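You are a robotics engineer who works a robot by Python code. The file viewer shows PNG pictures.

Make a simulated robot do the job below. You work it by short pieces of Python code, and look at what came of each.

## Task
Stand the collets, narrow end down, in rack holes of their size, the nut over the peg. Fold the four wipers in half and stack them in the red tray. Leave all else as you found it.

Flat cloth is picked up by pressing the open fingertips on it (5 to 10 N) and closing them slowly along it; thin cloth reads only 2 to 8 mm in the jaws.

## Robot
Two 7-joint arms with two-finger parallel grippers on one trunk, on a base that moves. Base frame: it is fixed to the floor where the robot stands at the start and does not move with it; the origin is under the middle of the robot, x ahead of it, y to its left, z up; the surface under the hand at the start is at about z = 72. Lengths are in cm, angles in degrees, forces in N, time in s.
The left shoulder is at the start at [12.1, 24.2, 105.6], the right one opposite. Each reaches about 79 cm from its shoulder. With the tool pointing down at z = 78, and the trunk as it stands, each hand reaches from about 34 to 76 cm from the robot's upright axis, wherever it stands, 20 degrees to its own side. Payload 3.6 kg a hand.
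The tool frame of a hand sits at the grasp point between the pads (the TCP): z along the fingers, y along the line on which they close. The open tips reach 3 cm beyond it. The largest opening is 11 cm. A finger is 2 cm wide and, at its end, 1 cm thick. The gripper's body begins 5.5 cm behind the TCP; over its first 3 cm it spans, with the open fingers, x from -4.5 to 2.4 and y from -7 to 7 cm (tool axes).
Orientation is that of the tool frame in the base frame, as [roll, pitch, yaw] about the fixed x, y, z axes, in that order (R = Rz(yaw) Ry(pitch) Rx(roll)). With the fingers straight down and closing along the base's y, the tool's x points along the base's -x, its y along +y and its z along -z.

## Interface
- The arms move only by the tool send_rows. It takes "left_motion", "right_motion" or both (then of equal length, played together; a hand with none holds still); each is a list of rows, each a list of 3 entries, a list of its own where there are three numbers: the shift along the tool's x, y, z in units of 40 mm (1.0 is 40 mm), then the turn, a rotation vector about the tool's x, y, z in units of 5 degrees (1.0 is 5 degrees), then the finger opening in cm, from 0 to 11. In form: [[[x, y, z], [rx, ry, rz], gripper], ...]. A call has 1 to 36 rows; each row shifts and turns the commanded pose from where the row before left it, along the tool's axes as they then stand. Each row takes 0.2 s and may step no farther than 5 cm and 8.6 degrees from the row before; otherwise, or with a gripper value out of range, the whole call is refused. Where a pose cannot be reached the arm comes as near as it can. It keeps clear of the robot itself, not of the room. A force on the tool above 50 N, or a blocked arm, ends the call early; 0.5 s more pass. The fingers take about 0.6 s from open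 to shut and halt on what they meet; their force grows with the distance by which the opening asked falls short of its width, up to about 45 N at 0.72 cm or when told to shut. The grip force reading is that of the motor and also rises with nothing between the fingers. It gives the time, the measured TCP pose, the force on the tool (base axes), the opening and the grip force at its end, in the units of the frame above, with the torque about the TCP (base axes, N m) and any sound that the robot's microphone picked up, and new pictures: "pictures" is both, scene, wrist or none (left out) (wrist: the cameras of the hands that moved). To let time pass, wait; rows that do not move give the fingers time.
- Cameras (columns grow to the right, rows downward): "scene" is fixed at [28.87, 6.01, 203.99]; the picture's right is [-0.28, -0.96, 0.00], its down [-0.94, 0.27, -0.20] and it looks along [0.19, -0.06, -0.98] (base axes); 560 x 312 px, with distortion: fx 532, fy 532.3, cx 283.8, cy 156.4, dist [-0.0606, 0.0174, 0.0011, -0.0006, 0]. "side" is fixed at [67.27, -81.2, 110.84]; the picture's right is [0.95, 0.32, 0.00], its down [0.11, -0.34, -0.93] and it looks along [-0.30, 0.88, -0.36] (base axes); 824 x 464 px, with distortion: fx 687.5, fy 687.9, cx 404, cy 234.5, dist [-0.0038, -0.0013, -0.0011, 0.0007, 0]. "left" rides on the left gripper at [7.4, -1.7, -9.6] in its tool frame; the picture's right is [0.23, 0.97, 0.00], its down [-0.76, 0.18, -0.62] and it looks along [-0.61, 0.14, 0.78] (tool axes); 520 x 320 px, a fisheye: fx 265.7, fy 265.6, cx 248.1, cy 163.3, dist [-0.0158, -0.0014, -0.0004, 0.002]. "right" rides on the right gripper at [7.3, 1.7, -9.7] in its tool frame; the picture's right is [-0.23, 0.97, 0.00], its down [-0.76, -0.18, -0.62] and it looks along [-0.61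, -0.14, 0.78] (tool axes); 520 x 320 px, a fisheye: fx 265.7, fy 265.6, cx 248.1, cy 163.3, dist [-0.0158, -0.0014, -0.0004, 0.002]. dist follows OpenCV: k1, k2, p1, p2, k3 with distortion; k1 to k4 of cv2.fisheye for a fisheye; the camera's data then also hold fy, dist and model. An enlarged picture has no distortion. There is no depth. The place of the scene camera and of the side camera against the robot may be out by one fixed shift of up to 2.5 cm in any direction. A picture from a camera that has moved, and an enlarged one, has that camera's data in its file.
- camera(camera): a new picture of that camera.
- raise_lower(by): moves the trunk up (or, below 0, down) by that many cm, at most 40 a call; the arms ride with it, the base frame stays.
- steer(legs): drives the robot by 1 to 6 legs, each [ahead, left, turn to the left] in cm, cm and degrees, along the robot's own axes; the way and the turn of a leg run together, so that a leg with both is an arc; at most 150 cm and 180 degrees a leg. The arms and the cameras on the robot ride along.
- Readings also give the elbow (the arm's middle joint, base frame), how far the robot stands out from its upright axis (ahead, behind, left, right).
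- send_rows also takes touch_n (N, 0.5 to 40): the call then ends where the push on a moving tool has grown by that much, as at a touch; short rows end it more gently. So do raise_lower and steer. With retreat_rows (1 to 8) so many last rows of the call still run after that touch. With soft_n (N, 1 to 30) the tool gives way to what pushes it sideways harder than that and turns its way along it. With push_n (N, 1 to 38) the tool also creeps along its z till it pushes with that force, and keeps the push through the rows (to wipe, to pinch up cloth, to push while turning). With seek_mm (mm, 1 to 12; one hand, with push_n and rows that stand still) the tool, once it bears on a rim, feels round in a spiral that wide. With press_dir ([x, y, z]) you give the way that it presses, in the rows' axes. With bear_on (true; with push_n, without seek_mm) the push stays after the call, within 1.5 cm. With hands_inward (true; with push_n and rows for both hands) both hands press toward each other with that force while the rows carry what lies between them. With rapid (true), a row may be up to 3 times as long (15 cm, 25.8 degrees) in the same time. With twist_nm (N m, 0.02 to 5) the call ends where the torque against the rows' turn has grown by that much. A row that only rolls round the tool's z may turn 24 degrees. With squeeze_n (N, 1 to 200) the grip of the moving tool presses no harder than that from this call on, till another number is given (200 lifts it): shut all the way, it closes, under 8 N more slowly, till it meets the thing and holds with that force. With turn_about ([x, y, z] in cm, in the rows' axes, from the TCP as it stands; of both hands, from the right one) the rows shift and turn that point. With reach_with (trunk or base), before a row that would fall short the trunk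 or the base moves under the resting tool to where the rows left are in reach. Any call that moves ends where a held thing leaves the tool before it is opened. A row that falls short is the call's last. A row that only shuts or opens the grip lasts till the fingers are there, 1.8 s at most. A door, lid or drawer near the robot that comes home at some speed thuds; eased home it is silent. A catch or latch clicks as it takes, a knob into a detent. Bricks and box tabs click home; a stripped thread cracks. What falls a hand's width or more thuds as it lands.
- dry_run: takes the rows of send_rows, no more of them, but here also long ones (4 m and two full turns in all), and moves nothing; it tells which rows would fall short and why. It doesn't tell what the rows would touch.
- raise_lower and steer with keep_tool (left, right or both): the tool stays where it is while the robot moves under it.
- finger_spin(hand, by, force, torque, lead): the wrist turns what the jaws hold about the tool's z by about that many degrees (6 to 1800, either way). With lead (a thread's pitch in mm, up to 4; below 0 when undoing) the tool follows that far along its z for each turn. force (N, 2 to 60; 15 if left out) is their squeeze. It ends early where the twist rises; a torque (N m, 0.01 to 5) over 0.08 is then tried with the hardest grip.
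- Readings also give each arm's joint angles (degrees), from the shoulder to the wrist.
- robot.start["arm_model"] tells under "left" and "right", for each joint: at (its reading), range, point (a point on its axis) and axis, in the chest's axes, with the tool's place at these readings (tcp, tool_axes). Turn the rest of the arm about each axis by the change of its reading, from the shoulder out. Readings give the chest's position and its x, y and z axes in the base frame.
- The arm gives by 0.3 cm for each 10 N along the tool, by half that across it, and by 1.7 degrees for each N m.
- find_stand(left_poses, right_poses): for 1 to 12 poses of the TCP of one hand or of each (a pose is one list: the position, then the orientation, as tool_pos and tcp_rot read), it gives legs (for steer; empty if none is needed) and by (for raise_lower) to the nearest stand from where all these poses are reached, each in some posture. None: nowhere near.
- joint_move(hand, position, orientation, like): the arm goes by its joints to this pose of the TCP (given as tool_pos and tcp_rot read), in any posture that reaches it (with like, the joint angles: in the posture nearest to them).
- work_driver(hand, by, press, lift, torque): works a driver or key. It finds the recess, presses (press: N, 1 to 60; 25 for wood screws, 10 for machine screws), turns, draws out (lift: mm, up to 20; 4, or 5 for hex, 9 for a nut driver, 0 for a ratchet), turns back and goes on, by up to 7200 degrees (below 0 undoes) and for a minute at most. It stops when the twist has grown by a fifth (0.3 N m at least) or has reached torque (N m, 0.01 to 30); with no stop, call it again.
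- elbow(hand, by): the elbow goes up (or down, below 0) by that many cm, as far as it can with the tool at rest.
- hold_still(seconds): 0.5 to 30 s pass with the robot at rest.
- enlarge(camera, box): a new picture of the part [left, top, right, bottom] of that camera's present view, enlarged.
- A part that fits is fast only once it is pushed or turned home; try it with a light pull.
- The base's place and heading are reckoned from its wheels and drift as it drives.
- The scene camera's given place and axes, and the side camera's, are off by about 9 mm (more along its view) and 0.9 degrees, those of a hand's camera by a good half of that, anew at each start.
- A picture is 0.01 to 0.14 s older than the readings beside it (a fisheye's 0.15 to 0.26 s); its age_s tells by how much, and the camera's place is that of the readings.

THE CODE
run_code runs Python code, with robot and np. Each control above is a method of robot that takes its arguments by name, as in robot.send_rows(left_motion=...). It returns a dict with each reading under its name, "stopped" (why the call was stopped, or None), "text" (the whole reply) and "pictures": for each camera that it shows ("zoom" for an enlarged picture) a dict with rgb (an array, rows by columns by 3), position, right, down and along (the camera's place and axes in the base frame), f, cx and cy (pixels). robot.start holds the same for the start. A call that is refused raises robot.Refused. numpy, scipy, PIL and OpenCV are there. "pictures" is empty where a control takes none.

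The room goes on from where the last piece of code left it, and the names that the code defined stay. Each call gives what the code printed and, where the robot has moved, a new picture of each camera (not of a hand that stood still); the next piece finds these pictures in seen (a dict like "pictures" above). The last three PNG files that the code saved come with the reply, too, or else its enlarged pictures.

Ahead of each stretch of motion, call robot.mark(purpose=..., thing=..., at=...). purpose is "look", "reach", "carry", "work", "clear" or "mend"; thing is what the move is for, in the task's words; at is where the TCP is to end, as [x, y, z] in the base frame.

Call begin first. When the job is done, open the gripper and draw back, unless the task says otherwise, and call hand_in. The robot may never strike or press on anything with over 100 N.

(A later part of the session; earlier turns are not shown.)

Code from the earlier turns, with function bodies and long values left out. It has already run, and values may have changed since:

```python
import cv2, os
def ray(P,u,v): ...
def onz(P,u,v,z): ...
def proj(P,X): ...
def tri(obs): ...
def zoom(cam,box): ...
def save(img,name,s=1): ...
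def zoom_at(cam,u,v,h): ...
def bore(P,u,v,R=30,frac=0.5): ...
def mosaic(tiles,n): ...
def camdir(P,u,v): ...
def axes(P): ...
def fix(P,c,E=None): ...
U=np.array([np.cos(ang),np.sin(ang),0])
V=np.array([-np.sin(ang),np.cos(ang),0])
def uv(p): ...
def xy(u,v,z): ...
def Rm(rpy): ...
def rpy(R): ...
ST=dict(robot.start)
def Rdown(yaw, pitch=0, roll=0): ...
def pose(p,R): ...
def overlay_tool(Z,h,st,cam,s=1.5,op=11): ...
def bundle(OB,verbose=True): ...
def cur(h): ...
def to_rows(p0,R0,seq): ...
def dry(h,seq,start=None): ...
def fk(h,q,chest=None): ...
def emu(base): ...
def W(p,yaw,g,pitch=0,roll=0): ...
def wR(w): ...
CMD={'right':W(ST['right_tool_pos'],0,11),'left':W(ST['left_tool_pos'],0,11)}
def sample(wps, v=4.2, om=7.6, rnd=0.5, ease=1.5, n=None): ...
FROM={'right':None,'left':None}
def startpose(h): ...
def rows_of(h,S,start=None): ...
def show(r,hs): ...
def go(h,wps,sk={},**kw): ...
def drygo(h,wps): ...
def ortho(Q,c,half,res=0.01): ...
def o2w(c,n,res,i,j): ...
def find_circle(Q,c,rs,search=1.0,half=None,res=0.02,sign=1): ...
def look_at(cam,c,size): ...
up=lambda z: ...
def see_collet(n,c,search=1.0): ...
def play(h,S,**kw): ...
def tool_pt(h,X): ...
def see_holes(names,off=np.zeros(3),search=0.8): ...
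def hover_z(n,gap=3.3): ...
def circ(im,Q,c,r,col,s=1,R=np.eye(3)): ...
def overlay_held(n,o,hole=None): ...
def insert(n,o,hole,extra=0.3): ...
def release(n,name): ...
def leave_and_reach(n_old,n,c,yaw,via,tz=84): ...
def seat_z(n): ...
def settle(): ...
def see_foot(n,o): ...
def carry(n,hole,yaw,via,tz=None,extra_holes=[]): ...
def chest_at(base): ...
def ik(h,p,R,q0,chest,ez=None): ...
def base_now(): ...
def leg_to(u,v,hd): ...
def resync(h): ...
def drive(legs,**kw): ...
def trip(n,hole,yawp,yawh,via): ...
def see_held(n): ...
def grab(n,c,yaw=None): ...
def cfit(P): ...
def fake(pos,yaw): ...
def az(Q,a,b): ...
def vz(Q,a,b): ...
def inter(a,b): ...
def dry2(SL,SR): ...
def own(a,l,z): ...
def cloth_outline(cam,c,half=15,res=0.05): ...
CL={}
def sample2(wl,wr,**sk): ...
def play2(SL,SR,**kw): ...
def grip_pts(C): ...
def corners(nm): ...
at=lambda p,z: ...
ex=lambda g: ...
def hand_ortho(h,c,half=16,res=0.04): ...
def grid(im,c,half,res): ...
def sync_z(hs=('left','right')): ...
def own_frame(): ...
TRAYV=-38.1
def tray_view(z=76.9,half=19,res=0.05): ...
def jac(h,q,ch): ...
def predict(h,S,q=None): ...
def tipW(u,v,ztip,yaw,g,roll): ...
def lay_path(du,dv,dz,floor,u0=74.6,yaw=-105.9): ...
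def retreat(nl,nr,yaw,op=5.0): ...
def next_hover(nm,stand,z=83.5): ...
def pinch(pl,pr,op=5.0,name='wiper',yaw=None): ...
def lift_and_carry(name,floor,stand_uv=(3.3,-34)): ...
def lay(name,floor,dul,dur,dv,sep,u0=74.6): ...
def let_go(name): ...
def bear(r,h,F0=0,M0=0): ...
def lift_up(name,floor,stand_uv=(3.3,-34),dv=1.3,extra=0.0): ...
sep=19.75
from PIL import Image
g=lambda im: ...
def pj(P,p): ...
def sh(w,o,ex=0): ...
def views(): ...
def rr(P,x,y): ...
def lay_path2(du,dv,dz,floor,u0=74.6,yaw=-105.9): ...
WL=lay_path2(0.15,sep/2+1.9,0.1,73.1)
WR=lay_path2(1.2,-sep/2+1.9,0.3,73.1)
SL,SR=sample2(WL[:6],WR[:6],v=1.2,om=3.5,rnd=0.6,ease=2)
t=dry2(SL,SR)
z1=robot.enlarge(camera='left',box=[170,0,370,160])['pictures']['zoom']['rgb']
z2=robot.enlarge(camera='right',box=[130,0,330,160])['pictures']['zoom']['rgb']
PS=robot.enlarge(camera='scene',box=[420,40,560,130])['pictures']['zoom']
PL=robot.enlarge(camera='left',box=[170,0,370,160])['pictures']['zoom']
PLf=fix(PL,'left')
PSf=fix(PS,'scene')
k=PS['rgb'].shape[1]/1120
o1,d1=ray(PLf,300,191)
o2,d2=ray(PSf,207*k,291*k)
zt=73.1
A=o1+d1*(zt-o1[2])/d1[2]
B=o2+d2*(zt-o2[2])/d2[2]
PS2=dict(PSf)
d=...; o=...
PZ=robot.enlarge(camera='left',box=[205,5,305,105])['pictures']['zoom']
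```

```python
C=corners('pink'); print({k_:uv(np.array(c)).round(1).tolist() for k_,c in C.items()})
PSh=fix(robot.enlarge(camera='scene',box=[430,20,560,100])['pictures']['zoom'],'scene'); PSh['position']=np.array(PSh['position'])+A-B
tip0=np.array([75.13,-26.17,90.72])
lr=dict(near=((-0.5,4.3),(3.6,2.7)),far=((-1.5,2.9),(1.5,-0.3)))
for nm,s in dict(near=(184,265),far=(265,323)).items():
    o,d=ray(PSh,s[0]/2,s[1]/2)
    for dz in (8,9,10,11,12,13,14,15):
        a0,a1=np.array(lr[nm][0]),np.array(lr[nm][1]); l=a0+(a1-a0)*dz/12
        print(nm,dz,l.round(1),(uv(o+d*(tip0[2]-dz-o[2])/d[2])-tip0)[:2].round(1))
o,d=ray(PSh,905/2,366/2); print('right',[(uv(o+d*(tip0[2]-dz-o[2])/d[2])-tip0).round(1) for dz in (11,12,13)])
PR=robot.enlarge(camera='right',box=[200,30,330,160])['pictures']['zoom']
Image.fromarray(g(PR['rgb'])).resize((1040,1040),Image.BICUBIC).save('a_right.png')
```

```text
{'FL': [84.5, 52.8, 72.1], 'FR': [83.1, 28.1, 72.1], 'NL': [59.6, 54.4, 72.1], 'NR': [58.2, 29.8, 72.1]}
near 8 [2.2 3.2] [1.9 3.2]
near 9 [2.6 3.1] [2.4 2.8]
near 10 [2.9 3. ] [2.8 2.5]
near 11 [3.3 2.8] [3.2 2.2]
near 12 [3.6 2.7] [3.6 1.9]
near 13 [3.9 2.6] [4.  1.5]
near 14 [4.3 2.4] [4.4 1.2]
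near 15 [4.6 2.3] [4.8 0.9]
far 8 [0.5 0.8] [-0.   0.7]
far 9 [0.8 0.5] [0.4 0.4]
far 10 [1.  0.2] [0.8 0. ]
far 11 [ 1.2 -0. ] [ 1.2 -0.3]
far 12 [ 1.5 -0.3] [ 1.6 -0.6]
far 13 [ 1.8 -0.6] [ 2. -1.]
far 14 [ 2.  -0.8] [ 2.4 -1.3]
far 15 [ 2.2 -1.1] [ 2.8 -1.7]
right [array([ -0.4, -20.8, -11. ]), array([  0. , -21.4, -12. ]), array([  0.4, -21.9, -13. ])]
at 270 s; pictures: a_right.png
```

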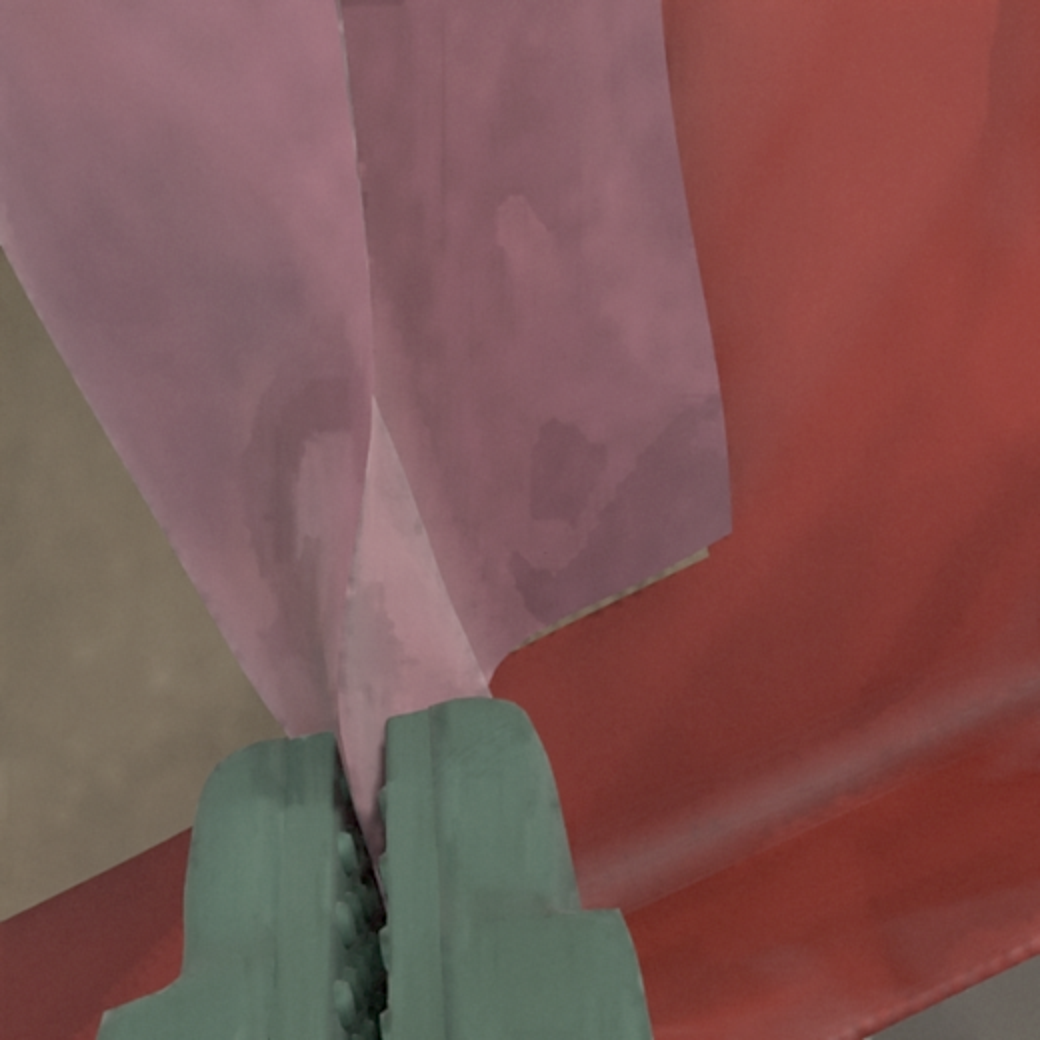

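```python
fl=73.1; yw=-110.5
prof=[(-2.0,11.8,-20),(1.0,14.0,-18),(1.2,12.8,-18),(-0.2,11.8,-19),(-2.5,10.7,-20),(-5,9.2,-21),(-7.3,6.8,-22.5),(-9.6,4.0,-24),(-11.2,1.9,-25),(-11.7,1.3,-25)]
exl=[1.3,2.3,2.3,2.3,2.3,2.2,2.0,1.3,0.6,0.35]
dvs=[-0.5,-1.1,-1.1,-1.1,-1.1,-1.1,-1.1,-1.1,-1.1,-1.1]
WL=[tipW(74.6+p[0]+0.15+e,TRAYV+sep/2+1.9+d-0.05*(e>1),fl+p[1]+0.1,yw if i<7 else -108,0,p[2]) for i,(p,e,d) in enumerate(zip(prof,exl,dvs))]
WR=[tipW(74.6+p[0]+1.2-0.3*(i<6),TRAYV-sep/2+1.9+d,fl+p[1]+0.3,yw if i<7 else -108,0,p[2]) for i,(p,d) in enumerate(zip(prof,dvs))]
SL,SR=sample2(WL[:7],WR[:7],v=1.3,om=3.5,rnd=0.5,ease=2)
t=dry2(SL,SR); print(t,len(SL))
```

```text
every row is in reach 21
at 270 s; pictures: scene, side
```

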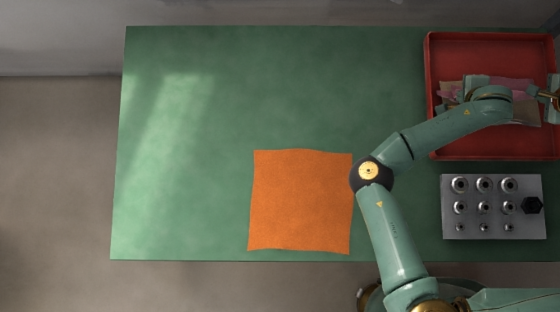

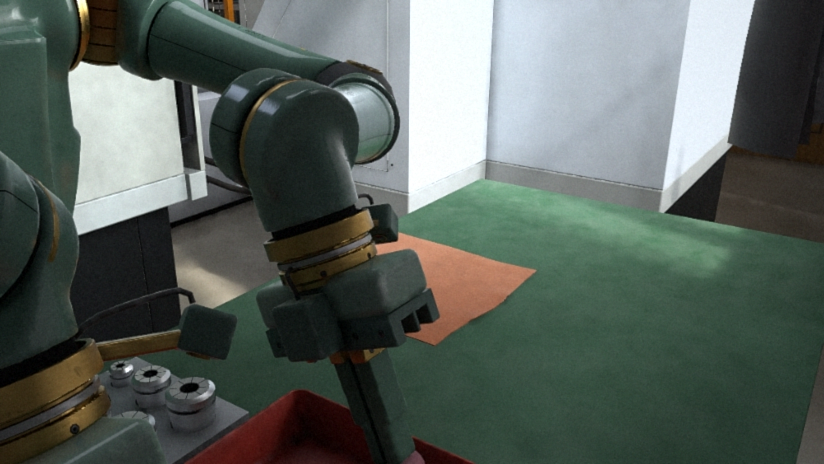

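```python
WL=[tipW(74.6+p[0]+0.15+e,TRAYV+sep/2+1.9+d-0.12*(e>1),fl+p[1]+0.1,yw if i<7 else -108,0,p[2]) for i,(p,e,d) in enumerate(zip(prof,exl,dvs))]
SL,SR=sample2(WL[:7],WR[:7],v=1.3,om=3.5,rnd=0.5,ease=2)
robot.mark(purpose='mend',thing='pink wiper',at=[float(x) for x in WR[-1][:3]])
r=play2(SL,SR); settle()
def look3():
    global PL,PR,PS
    PL=robot.enlarge(camera='left',box=[170,0,370,160])['pictures']['zoom']
    PR=robot.enlarge(camera='right',box=[130,0,330,160])['pictures']['zoom']
    Image.fromarray(g(np.hstack([PL['rgb'],PR['rgb']]))).save('a_left.png')
    PS=robot.enlarge(camera='scene',box=[420,40,560,130])['pictures']['zoom']
    Image.fromarray(g(PS['rgb'])).resize((1120,624),Image.BICUBIC).save('a_scene.png')
look3()
```

```text
left pos [58.31, -45.07, 82.72] rot [157.3, 0.2, 69.4] F [0.2, -0.5, 0.2] grip 0.17 45.3 q [86.8, 18.1, -71.4, 82.4, 83.9, -103.6, -3.1] err [ 0.14  0.05 -0.05] [-0.26 -0.12 -0.1 ]
right pos [51.96, -63.65, 82.92] rot [157.4, -0.2, 69.4] F [0.6, 0.6, 1.0] grip 0.21 44.9 q [106.4, 26.5, -100.2, 88.8, -136.0, 85.1, -42.5] err [ 0.08  0.08 -0.05] [ 0.15 -0.16 -0.1 ]
t 274.6 stopped None chest [3.32, -36.76, 106.46] {"left joints allow a turn about the tool's z of": [170.0, -210.0], "right joints allow a turn about the tool's z of": [230.0, -140.0]}
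elbows [44.32 -3.39 96.71] [ 44.2  -70.06 105.63]
at 275 s; pictures: scene, right, left, side, a_left.png, a_scene.png
```

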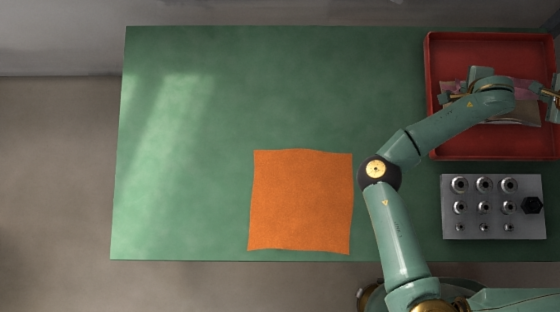

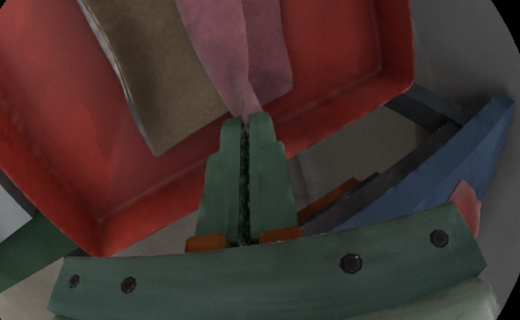

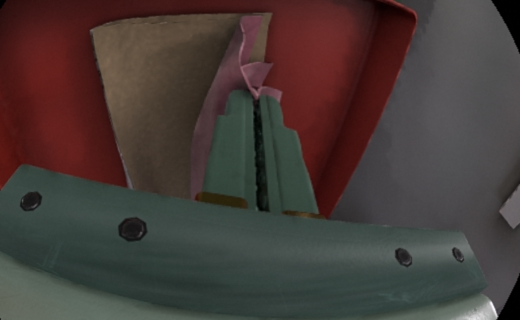

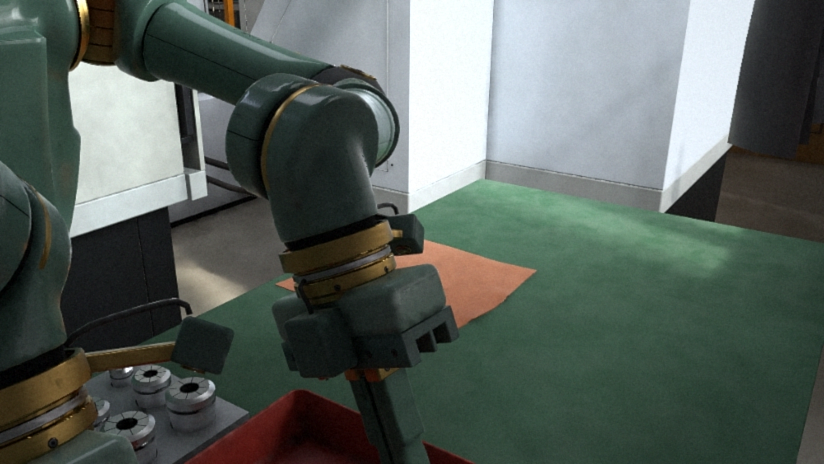

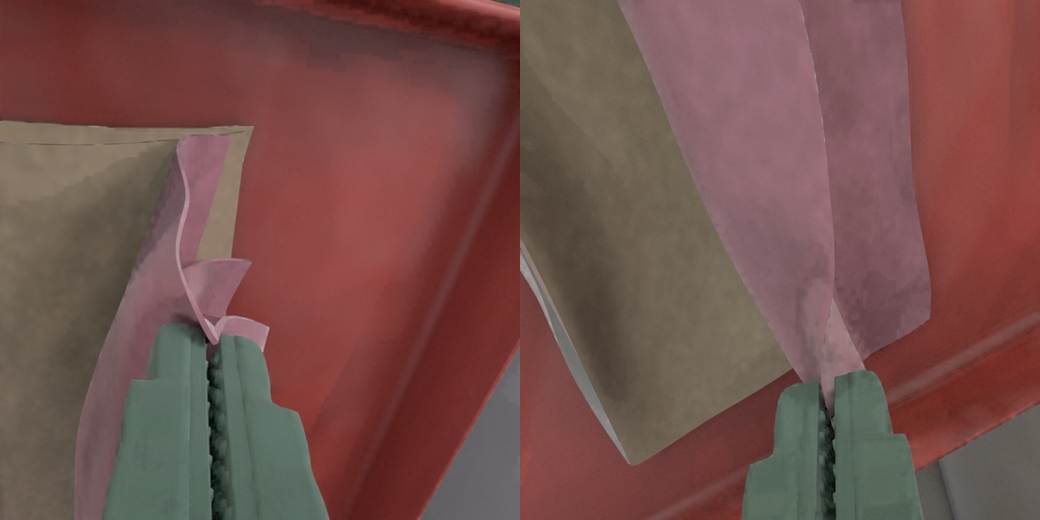

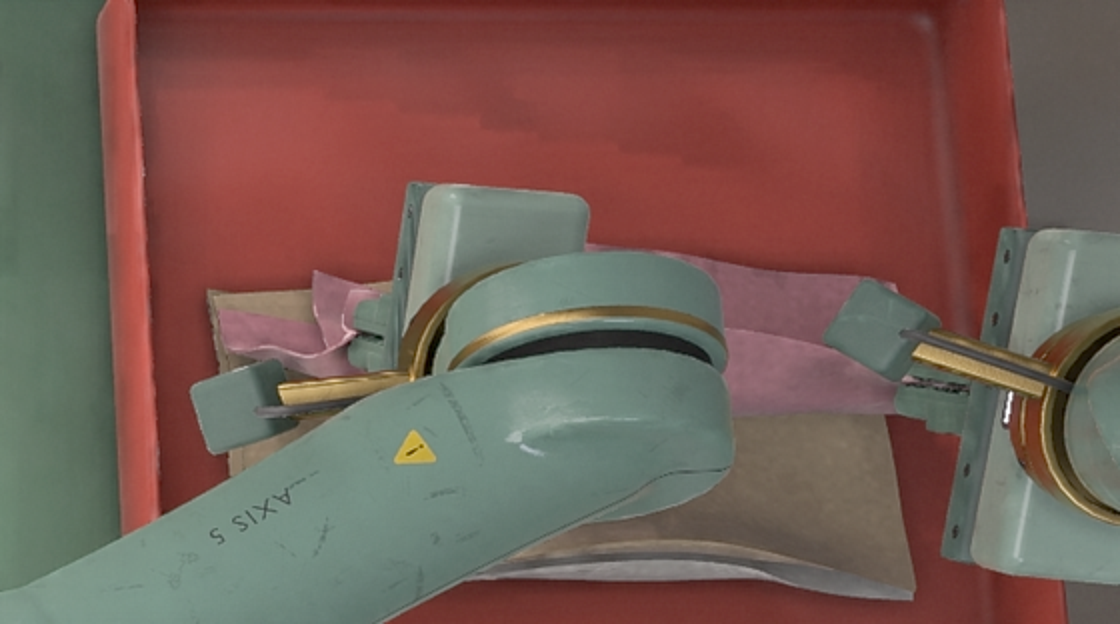

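```python
SL,SR=sample2(WL[7:],WR[7:],v=1.2,om=3.5,rnd=0.5,ease=2)
t=dry2(SL,SR); print(t,len(SL)); assert t.startswith('every')
robot.mark(purpose='carry',thing='pink wiper',at=[float(x) for x in WR[-1][:3]])
r=play2(SL,SR); settle(); look3()
```

```text
every row is in reach 9
left pos [52.42, -43.36, 77.12] rot [154.4, 0.0, 72.1] F [0.7, -0.9, 0.3] grip 0.17 45.2 q [80.0, 23.5, -77.7, 98.0, 74.6, -102.7, 11.4] err [ 0.16 -0.01 -0.1 ] [-0.18 -0.57  0.1 ]
right pos [47.62, -62.45, 77.43] rot [154.7, -0.4, 72.0] F [0.5, 1.0, 1.1] grip 0.21 44.9 q [100.8, 30.5, -103.7, 100.4, -147.0, 81.5, -31.7] err [0.1  0.09 0.01] [ 0.29 -0.41 -0.  ]
t 277.1 stopped None chest [3.33, -36.78, 106.42] {"left joints allow a turn about the tool's z of": [190.0, -200.0], "right joints allow a turn about the tool's z of": [220.0, -170.0]}
elbows [42.31 -0.65 93.29] [ 43.11 -72.15 102.61]
at 278 s; pictures: scene, right, left, side, a_left.png, a_scene.png
```

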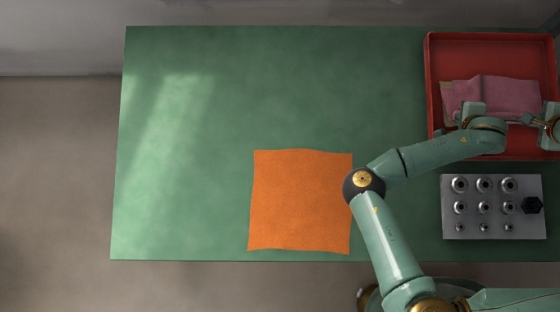

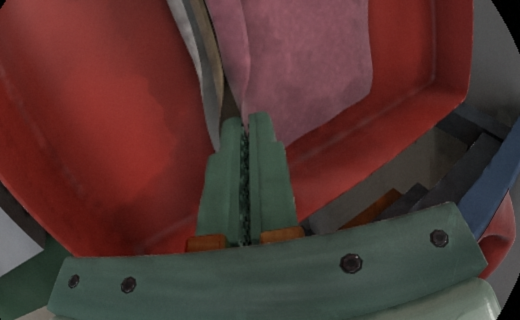

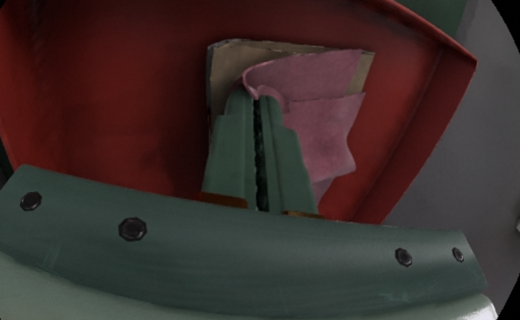

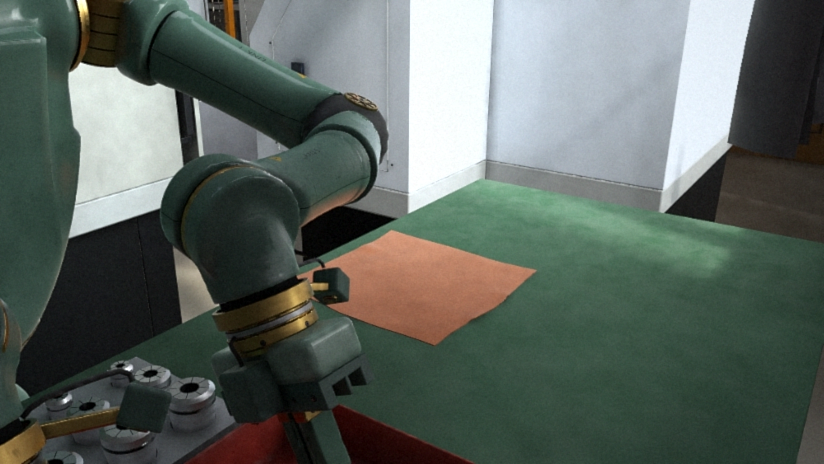

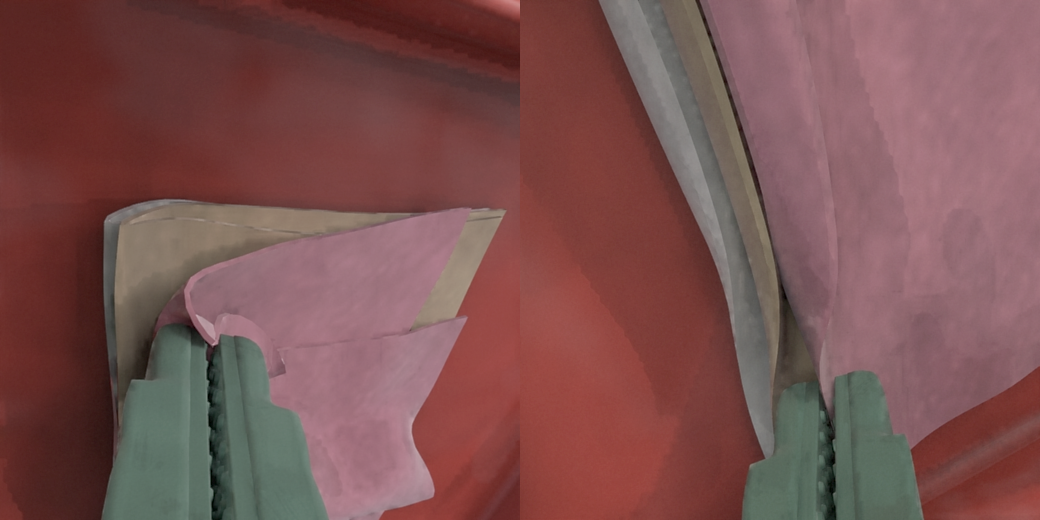

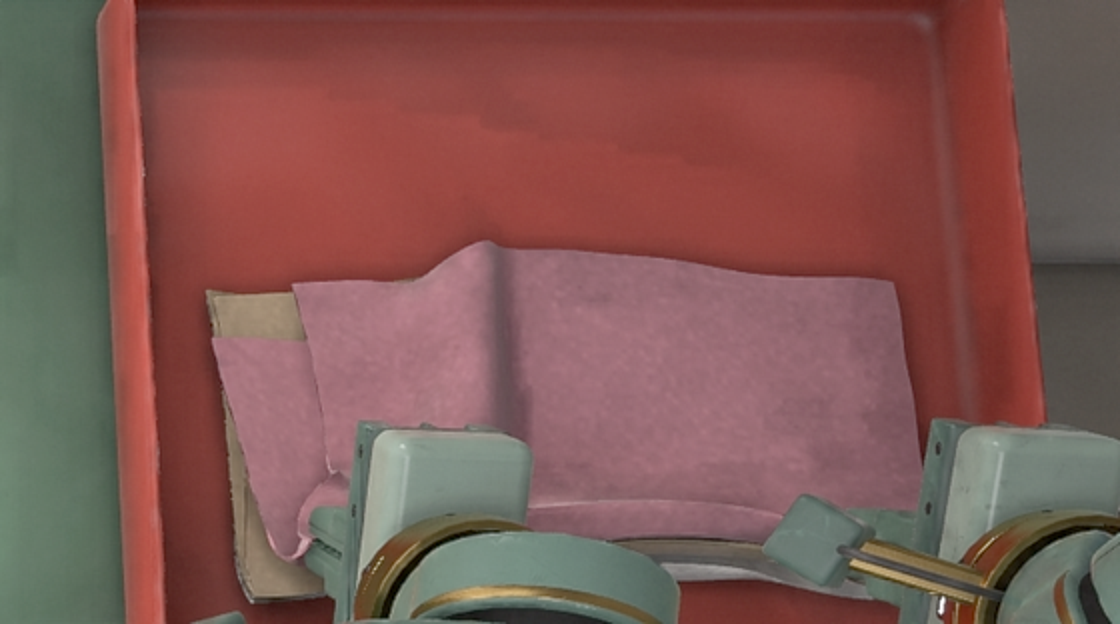

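```python
a=CMD['left'].copy()
o=a.copy(); o[6]=1.7; o[:3]+=up(0.25)-0.5*U
robot.mark(purpose='clear',thing='pink wiper',at=[float(x) for x in o[:3]+up(4)])
r=play('left',[o,o])
hov=tipW(70.5,-28.0,78.3,-105.9,0,0)
S=sample([W(o[:3]-1.2*U+up(0.9),o[3],1.7,0,o[5]),W(o[:3]-0.8*U+up(4.0),o[3],1.7,0,-18),hov],'left',v=1.8,om=5,rnd=0.4,ease=2) if False else None
```

```text
left pos [52.0, -43.26, 77.33] rot [154.5, 0.1, 72.1] F [0.4, -0.3, 0.3] grip 1.67 0.0 q [80.1, 23.8, -77.8, 99.1, 75.1, -103.5, 12.5] err [ 0.23 -0.04 -0.14] [-0.25 -0.44  0.1 ]
t 278.1 stopped None chest [3.32, -36.76, 106.42] {"left joints allow a turn about the tool's z of": [190.0, -200.0]}
at 278 s; pictures: scene, left, side
```

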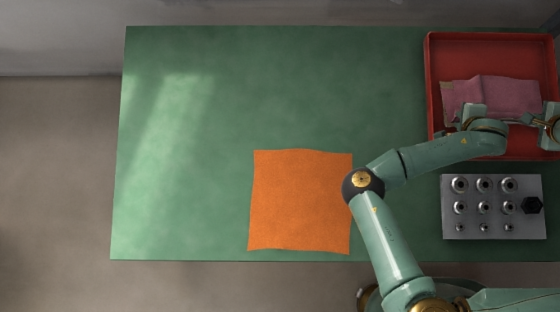

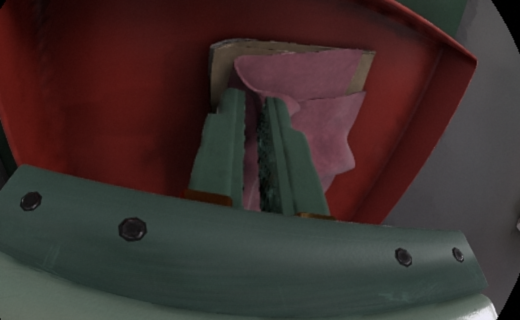

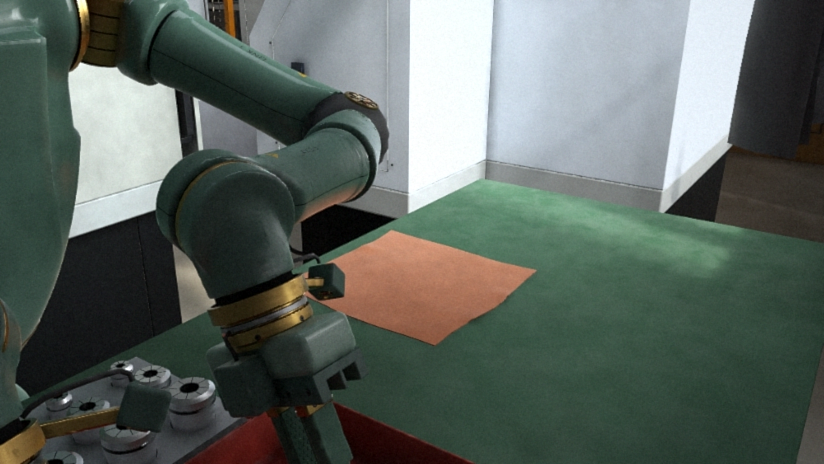

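```python
o=CMD['left'].copy()
hov=tipW(68.5,-28.3,79.0,-105.9,1.7,-8)
wps=[W(o[:3]-1.6*U+up(0.7),o[3],1.7,0,o[5]),W(o[:3]-1.2*U+up(4.2),o[3],1.7,0,-19),hov]
sk=dict(v=1.8,om=5,rnd=0.4,ease=2)
print(drygo('left',wps,sk))
robot.mark(purpose='mend',thing='pink wiper',at=[float(x) for x in hov[:3]])
r=go('left',wps,sk); settle()
PL=robot.enlarge(camera='left',box=[120,20,380,240])['pictures']['zoom']
Image.fromarray(g(PL['rgb'])).resize((1040,1040),Image.BICUBIC).save('a_left.png')
PS=robot.enlarge(camera='scene',box=[420,60,560,140])['pictures']['zoom']
Image.fromarray(g(PS['rgb'])).resize((1120,624),Image.BICUBIC).save('a_scene.png')
```

```text
Traceback (most recent call last):
  File "code107", line 5, in <module>
    print(drygo('left',wps,sk))
          ~~~~~^^^^^^^^^^^^^^^
TypeError: drygo() takes 2 positional arguments but 3 were given
at 278 s; pictures: none, as the robot has not moved
```

```python
def dry1(h,S):
    return robot.dry_run(**{h+'_motion':rows_of(h,S)})['text']
S=sample([CMD['left']]+wps,**sk); t=dry1('left',S); print(t[:200]); assert t.startswith('every')
robot.mark(purpose='mend',thing='pink wiper',at=[float(x) for x in hov[:3]])
r=play('left',S); settle()
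PL=robot.enlarge(camera='left',box=[120,20,380,240])['pictures']['zoom']
Image.fromarray(g(PL['rgb'])).resize((1040,1040),Image.BICUBIC).save('a_left.png')
PS=robot.enlarge(camera='scene',box=[420,60,560,140])['pictures']['zoom']
Image.fromarray(g(PS['rgb'])).resize((1120,624),Image.BICUBIC).save('a_scene.png')
```

```text
every row is in reach
left pos [57.85, -45.85, 81.9] rot [171.7, 0.2, 74.0] F [0.1, -0.1, 0.3] grip 1.67 0.0 q [90.4, 10.8, -72.0, 66.1, 99.6, -111.7, -2.3] err [ 0.13  0.02 -0.07] [-0.27 -0.23 -0.1 ]
t 280.5 stopped None chest [3.34, -36.78, 106.42] {"left joints allow a turn about the tool's z of": [170.0, -180.0]}
at 281 s; pictures: scene, left, side, a_left.png, a_scene.png
```

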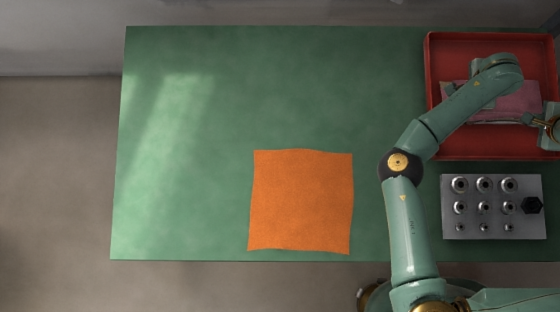

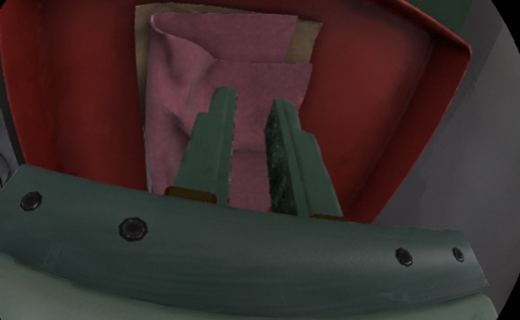

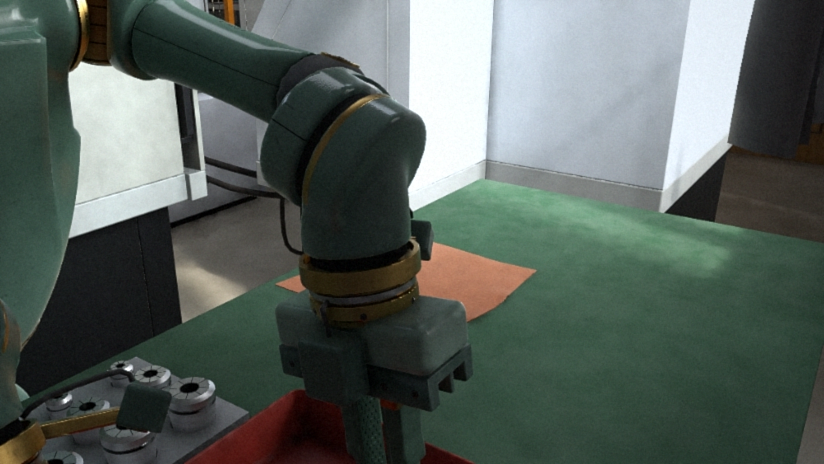

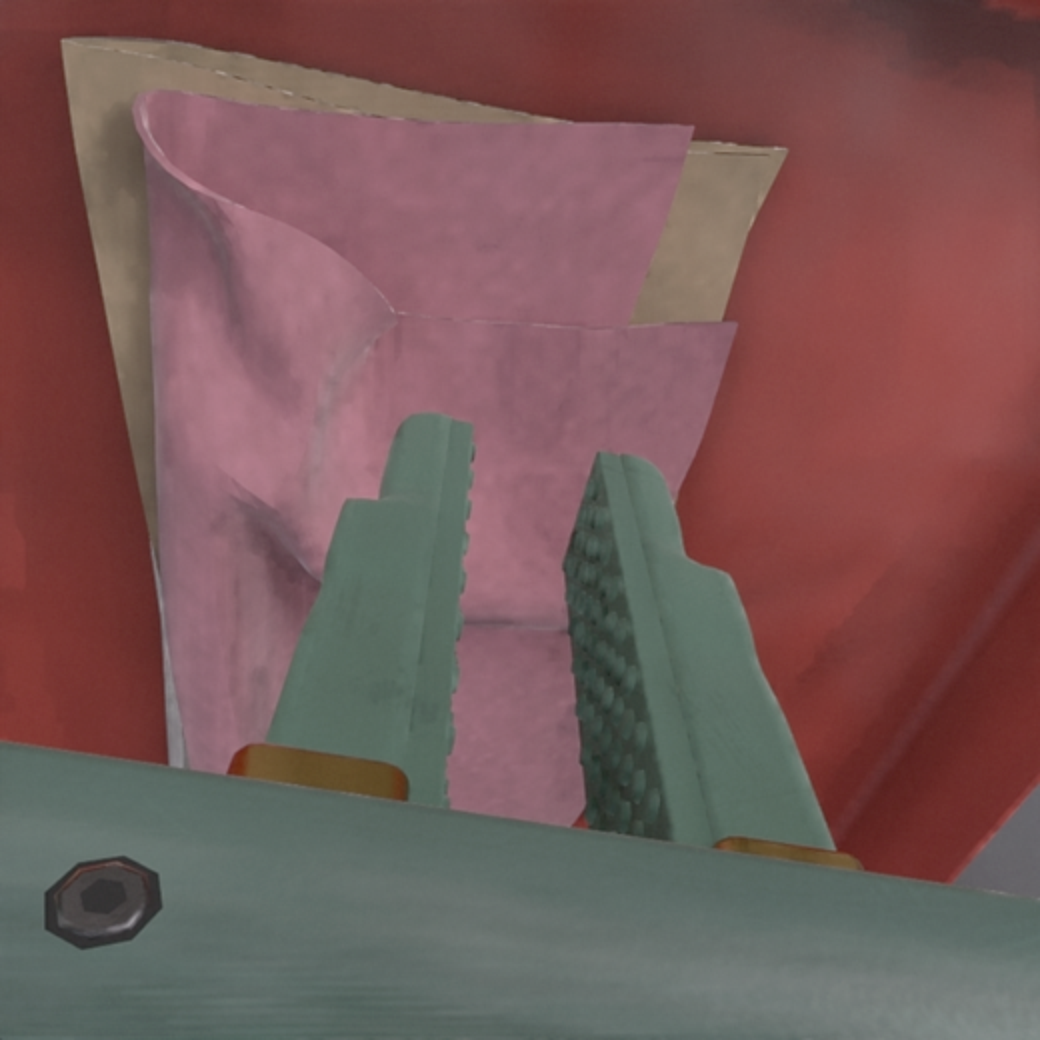

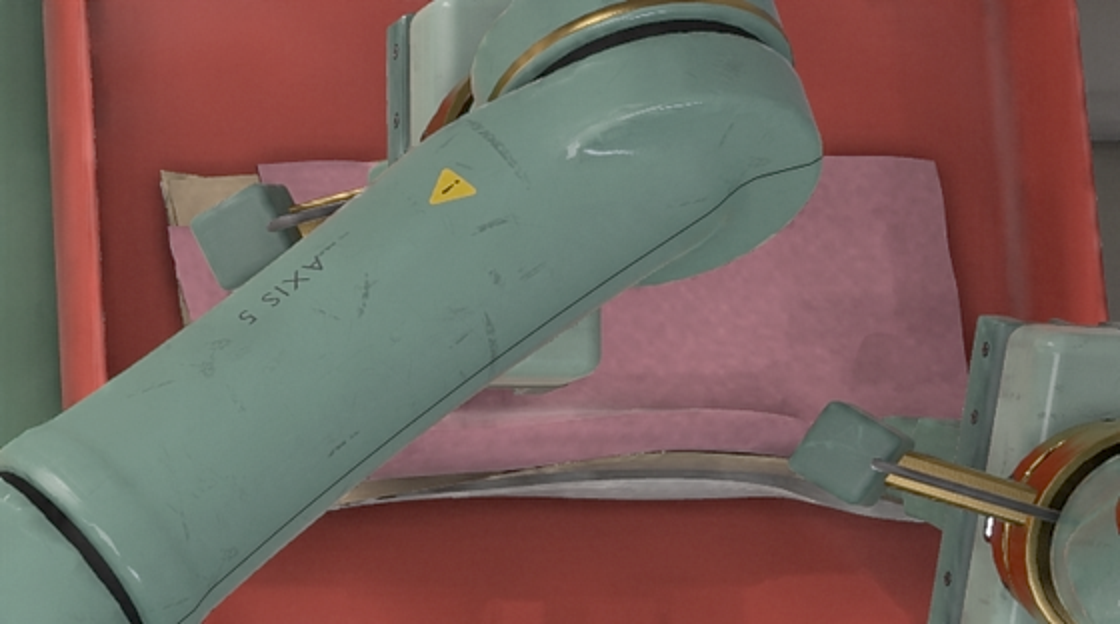

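```python
def ortho_uv(h,u,v,z,half=10,res=0.02):
    c=xy(u,v,z); im=g(hand_ortho(h,c,half,res)).copy(); n=len(im)
    for k_ in range(-int(half),int(half)+1):
        uu=np.floor(u)+k_; vv=np.floor(v)+k_
        y=int(n/2-(uu-u)/res); x=int(n/2-(vv-v)/res)
        if uu%2==0:
            cv2.line(im,(0,y),(12,y),(255,255,0),1); cv2.putText(im,'%d'%uu,(14,y+4),0,0.45,(255,255,0),1)
        if vv%2==0:
            cv2.line(im,(x,0),(x,12),(255,255,0),1); cv2.putText(im,'%d'%vv,(x-14,26),0,0.45,(255,255,0),1)
    for uu in range(int(u-half),int(u+half)+1):
        for vv in range(int(v-half),int(v+half)+1):
            if uu%2==0 and vv%2==0: cv2.circle(im,(int(n/2-(vv-v)/res),int(n/2-(uu-u)/res)),1,(255,255,0),-1)
    return im
Image.fromarray(ortho_uv('left',68,-30,73.5)).save('a_left.png')
Image.fromarray(ortho_uv('right',68,-42,73.5)).save('a_right.png')
```

```text
at 281 s; pictures: a_left.png, a_right.png
```

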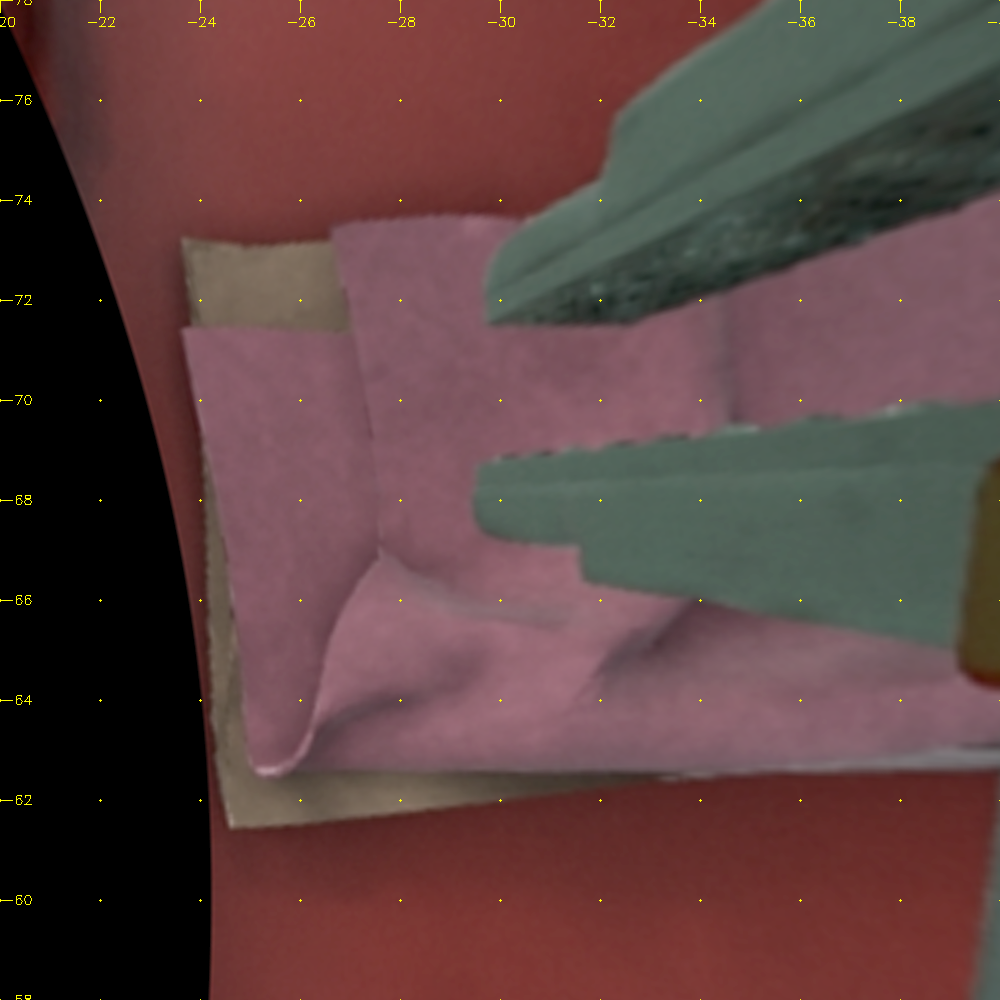

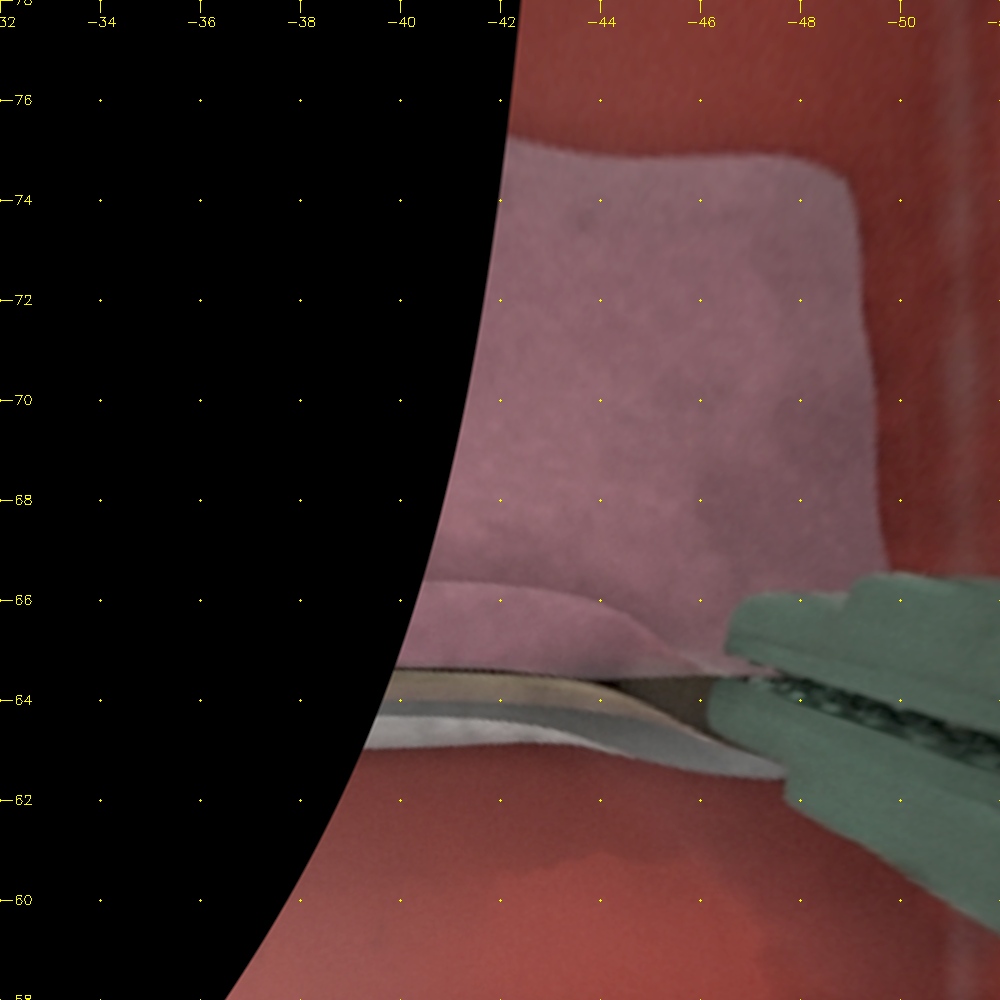

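```python
w0=tipW(71.2,-29.4,74.15,-105.9,1.7,-4)
S=sample([CMD['left'],tipW(71.2,-29.4,76.0,-105.9,1.7,-4),w0],v=1.6,om=5,rnd=0.4,ease=2)
robot.mark(purpose='mend',thing='pink wiper',at=[float(x) for x in w0[:3]-up(0.7)])
r=play('left',list(S)+[w0])
F0=np.array(r['left_wrist_force'])
S=[W(w0[:3]-up(0.08*(i+1)),-105.9,1.7,0,-4) for i in range(18)]
r=play('left',S,touch_n=1.2)
print(uv(cur('left')[0]+3*cur('left')[1][:,2]),F0,r['left_wrist_force'])
```

```text
left pos [60.41, -47.76, 77.07] rot [175.6, 0.2, 74.0] F [0.2, -0.4, 0.3] grip 1.67 0.0 q [89.4, -0.9, -70.5, 39.4, 93.9, -103.1, -19.8] err [ 0.19 -0.04 -0.07] [-0.3  -0.33 -0.1 ]
t 282.5 stopped None chest [3.34, -36.78, 106.42] {"left joints allow a turn about the tool's z of": [150.0, -190.0]}
left pos [60.35, -47.75, 75.83] rot [175.5, 0.2, 74.0] F [0.6, -0.3, 1.7] grip 1.65 0.1 q [88.4, -1.4, -70.8, 38.3, 92.5, -101.1, -21.2] err [ 0.13 -0.03  0.13] [-0.33 -0.43 -0.1 ]
t 286.6 stopped stopped in row 18 (left hand): the force on the tool changed by as much as was asked; the commanded pose now lies on the row's line, as far along as the tool got chest [3.33, -36.78, 106.42] {"left joints allow a turn about the tool's z of": [150.0, -190.0], 'stopped in row 18 (left hand)': "the force on the tool changed by as much as was asked; the commanded pose now lies on the row's line, as far along as the tool got"}
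[ 71.36 -29.4   72.84] [ 0.2 -0.4  0.3] [0.6, -0.3, 1.7]
at 287 s; pictures: scene, left, side
```

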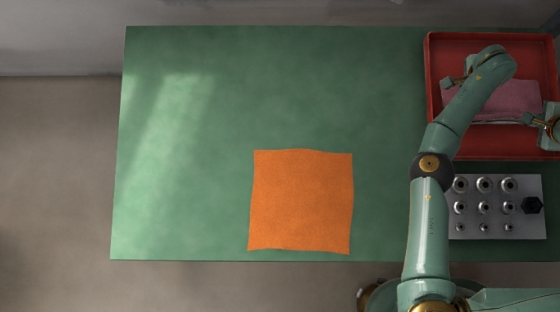

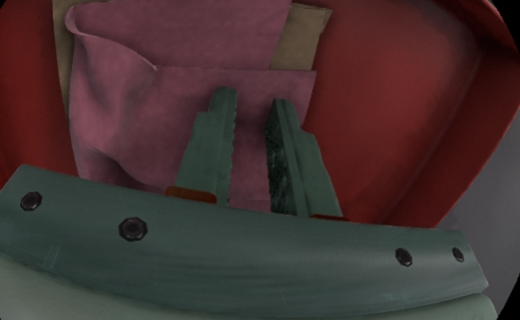

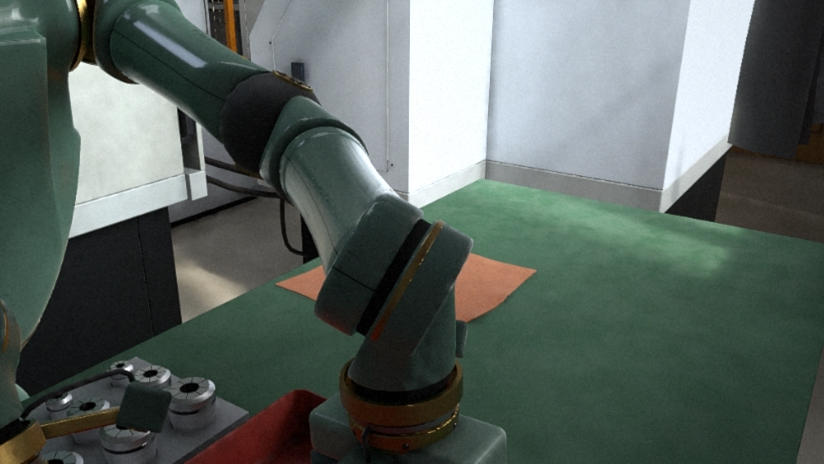

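```python
def nudge(h,ds,gr,**kw):
    R=cur(h)[1]; rows=[[[float(x) for x in R.T@np.array(d)/4],[0,0,0],gr] for d in ds]
    r=robot.send_rows(**{h+'_motion':rows},**kw); ST.update(r); FROM[h]=None
    CMD[h][:3]=np.array(r[h+'_tool_pos']); show(r,[h]); return r
Image.fromarray(ortho_uv('left',68,-29,73.2,8,0.03)).save('a0.png'); im0=np.array(Image.open('a0.png'))
d=0.3*V-0.1*U
r=nudge('left',[0.6*d,d,d,d,d,0.4*d],1.7); settle()
im1=ortho_uv('left',68,-29,73.2,8,0.03); Image.fromarray(np.hstack([im0,im1])).save('a0.png')
PS=robot.enlarge(camera='scene',box=[420,60,560,140])['pictures']['zoom']
Image.fromarray(g(PS['rgb'])).resize((1120,624),Image.BICUBIC).save('a_scene.png')
```

```text
left pos [60.28, -46.22, 75.84] rot [175.5, 0.2, 74.0] F [0.2, -1.0, 1.4] grip 1.67 0.1 q [87.2, 2.8, -70.6, 44.9, 93.3, -102.9, -18.5] err [0. 0. 0.] [-0.33 -0.43 -0.1 ]
t 288.0 stopped None chest [3.33, -36.78, 106.42] {"left joints allow a turn about the tool's z of": [150.0, -190.0]}
at 289 s; pictures: scene, left, side, a0.png, a_scene.png
```

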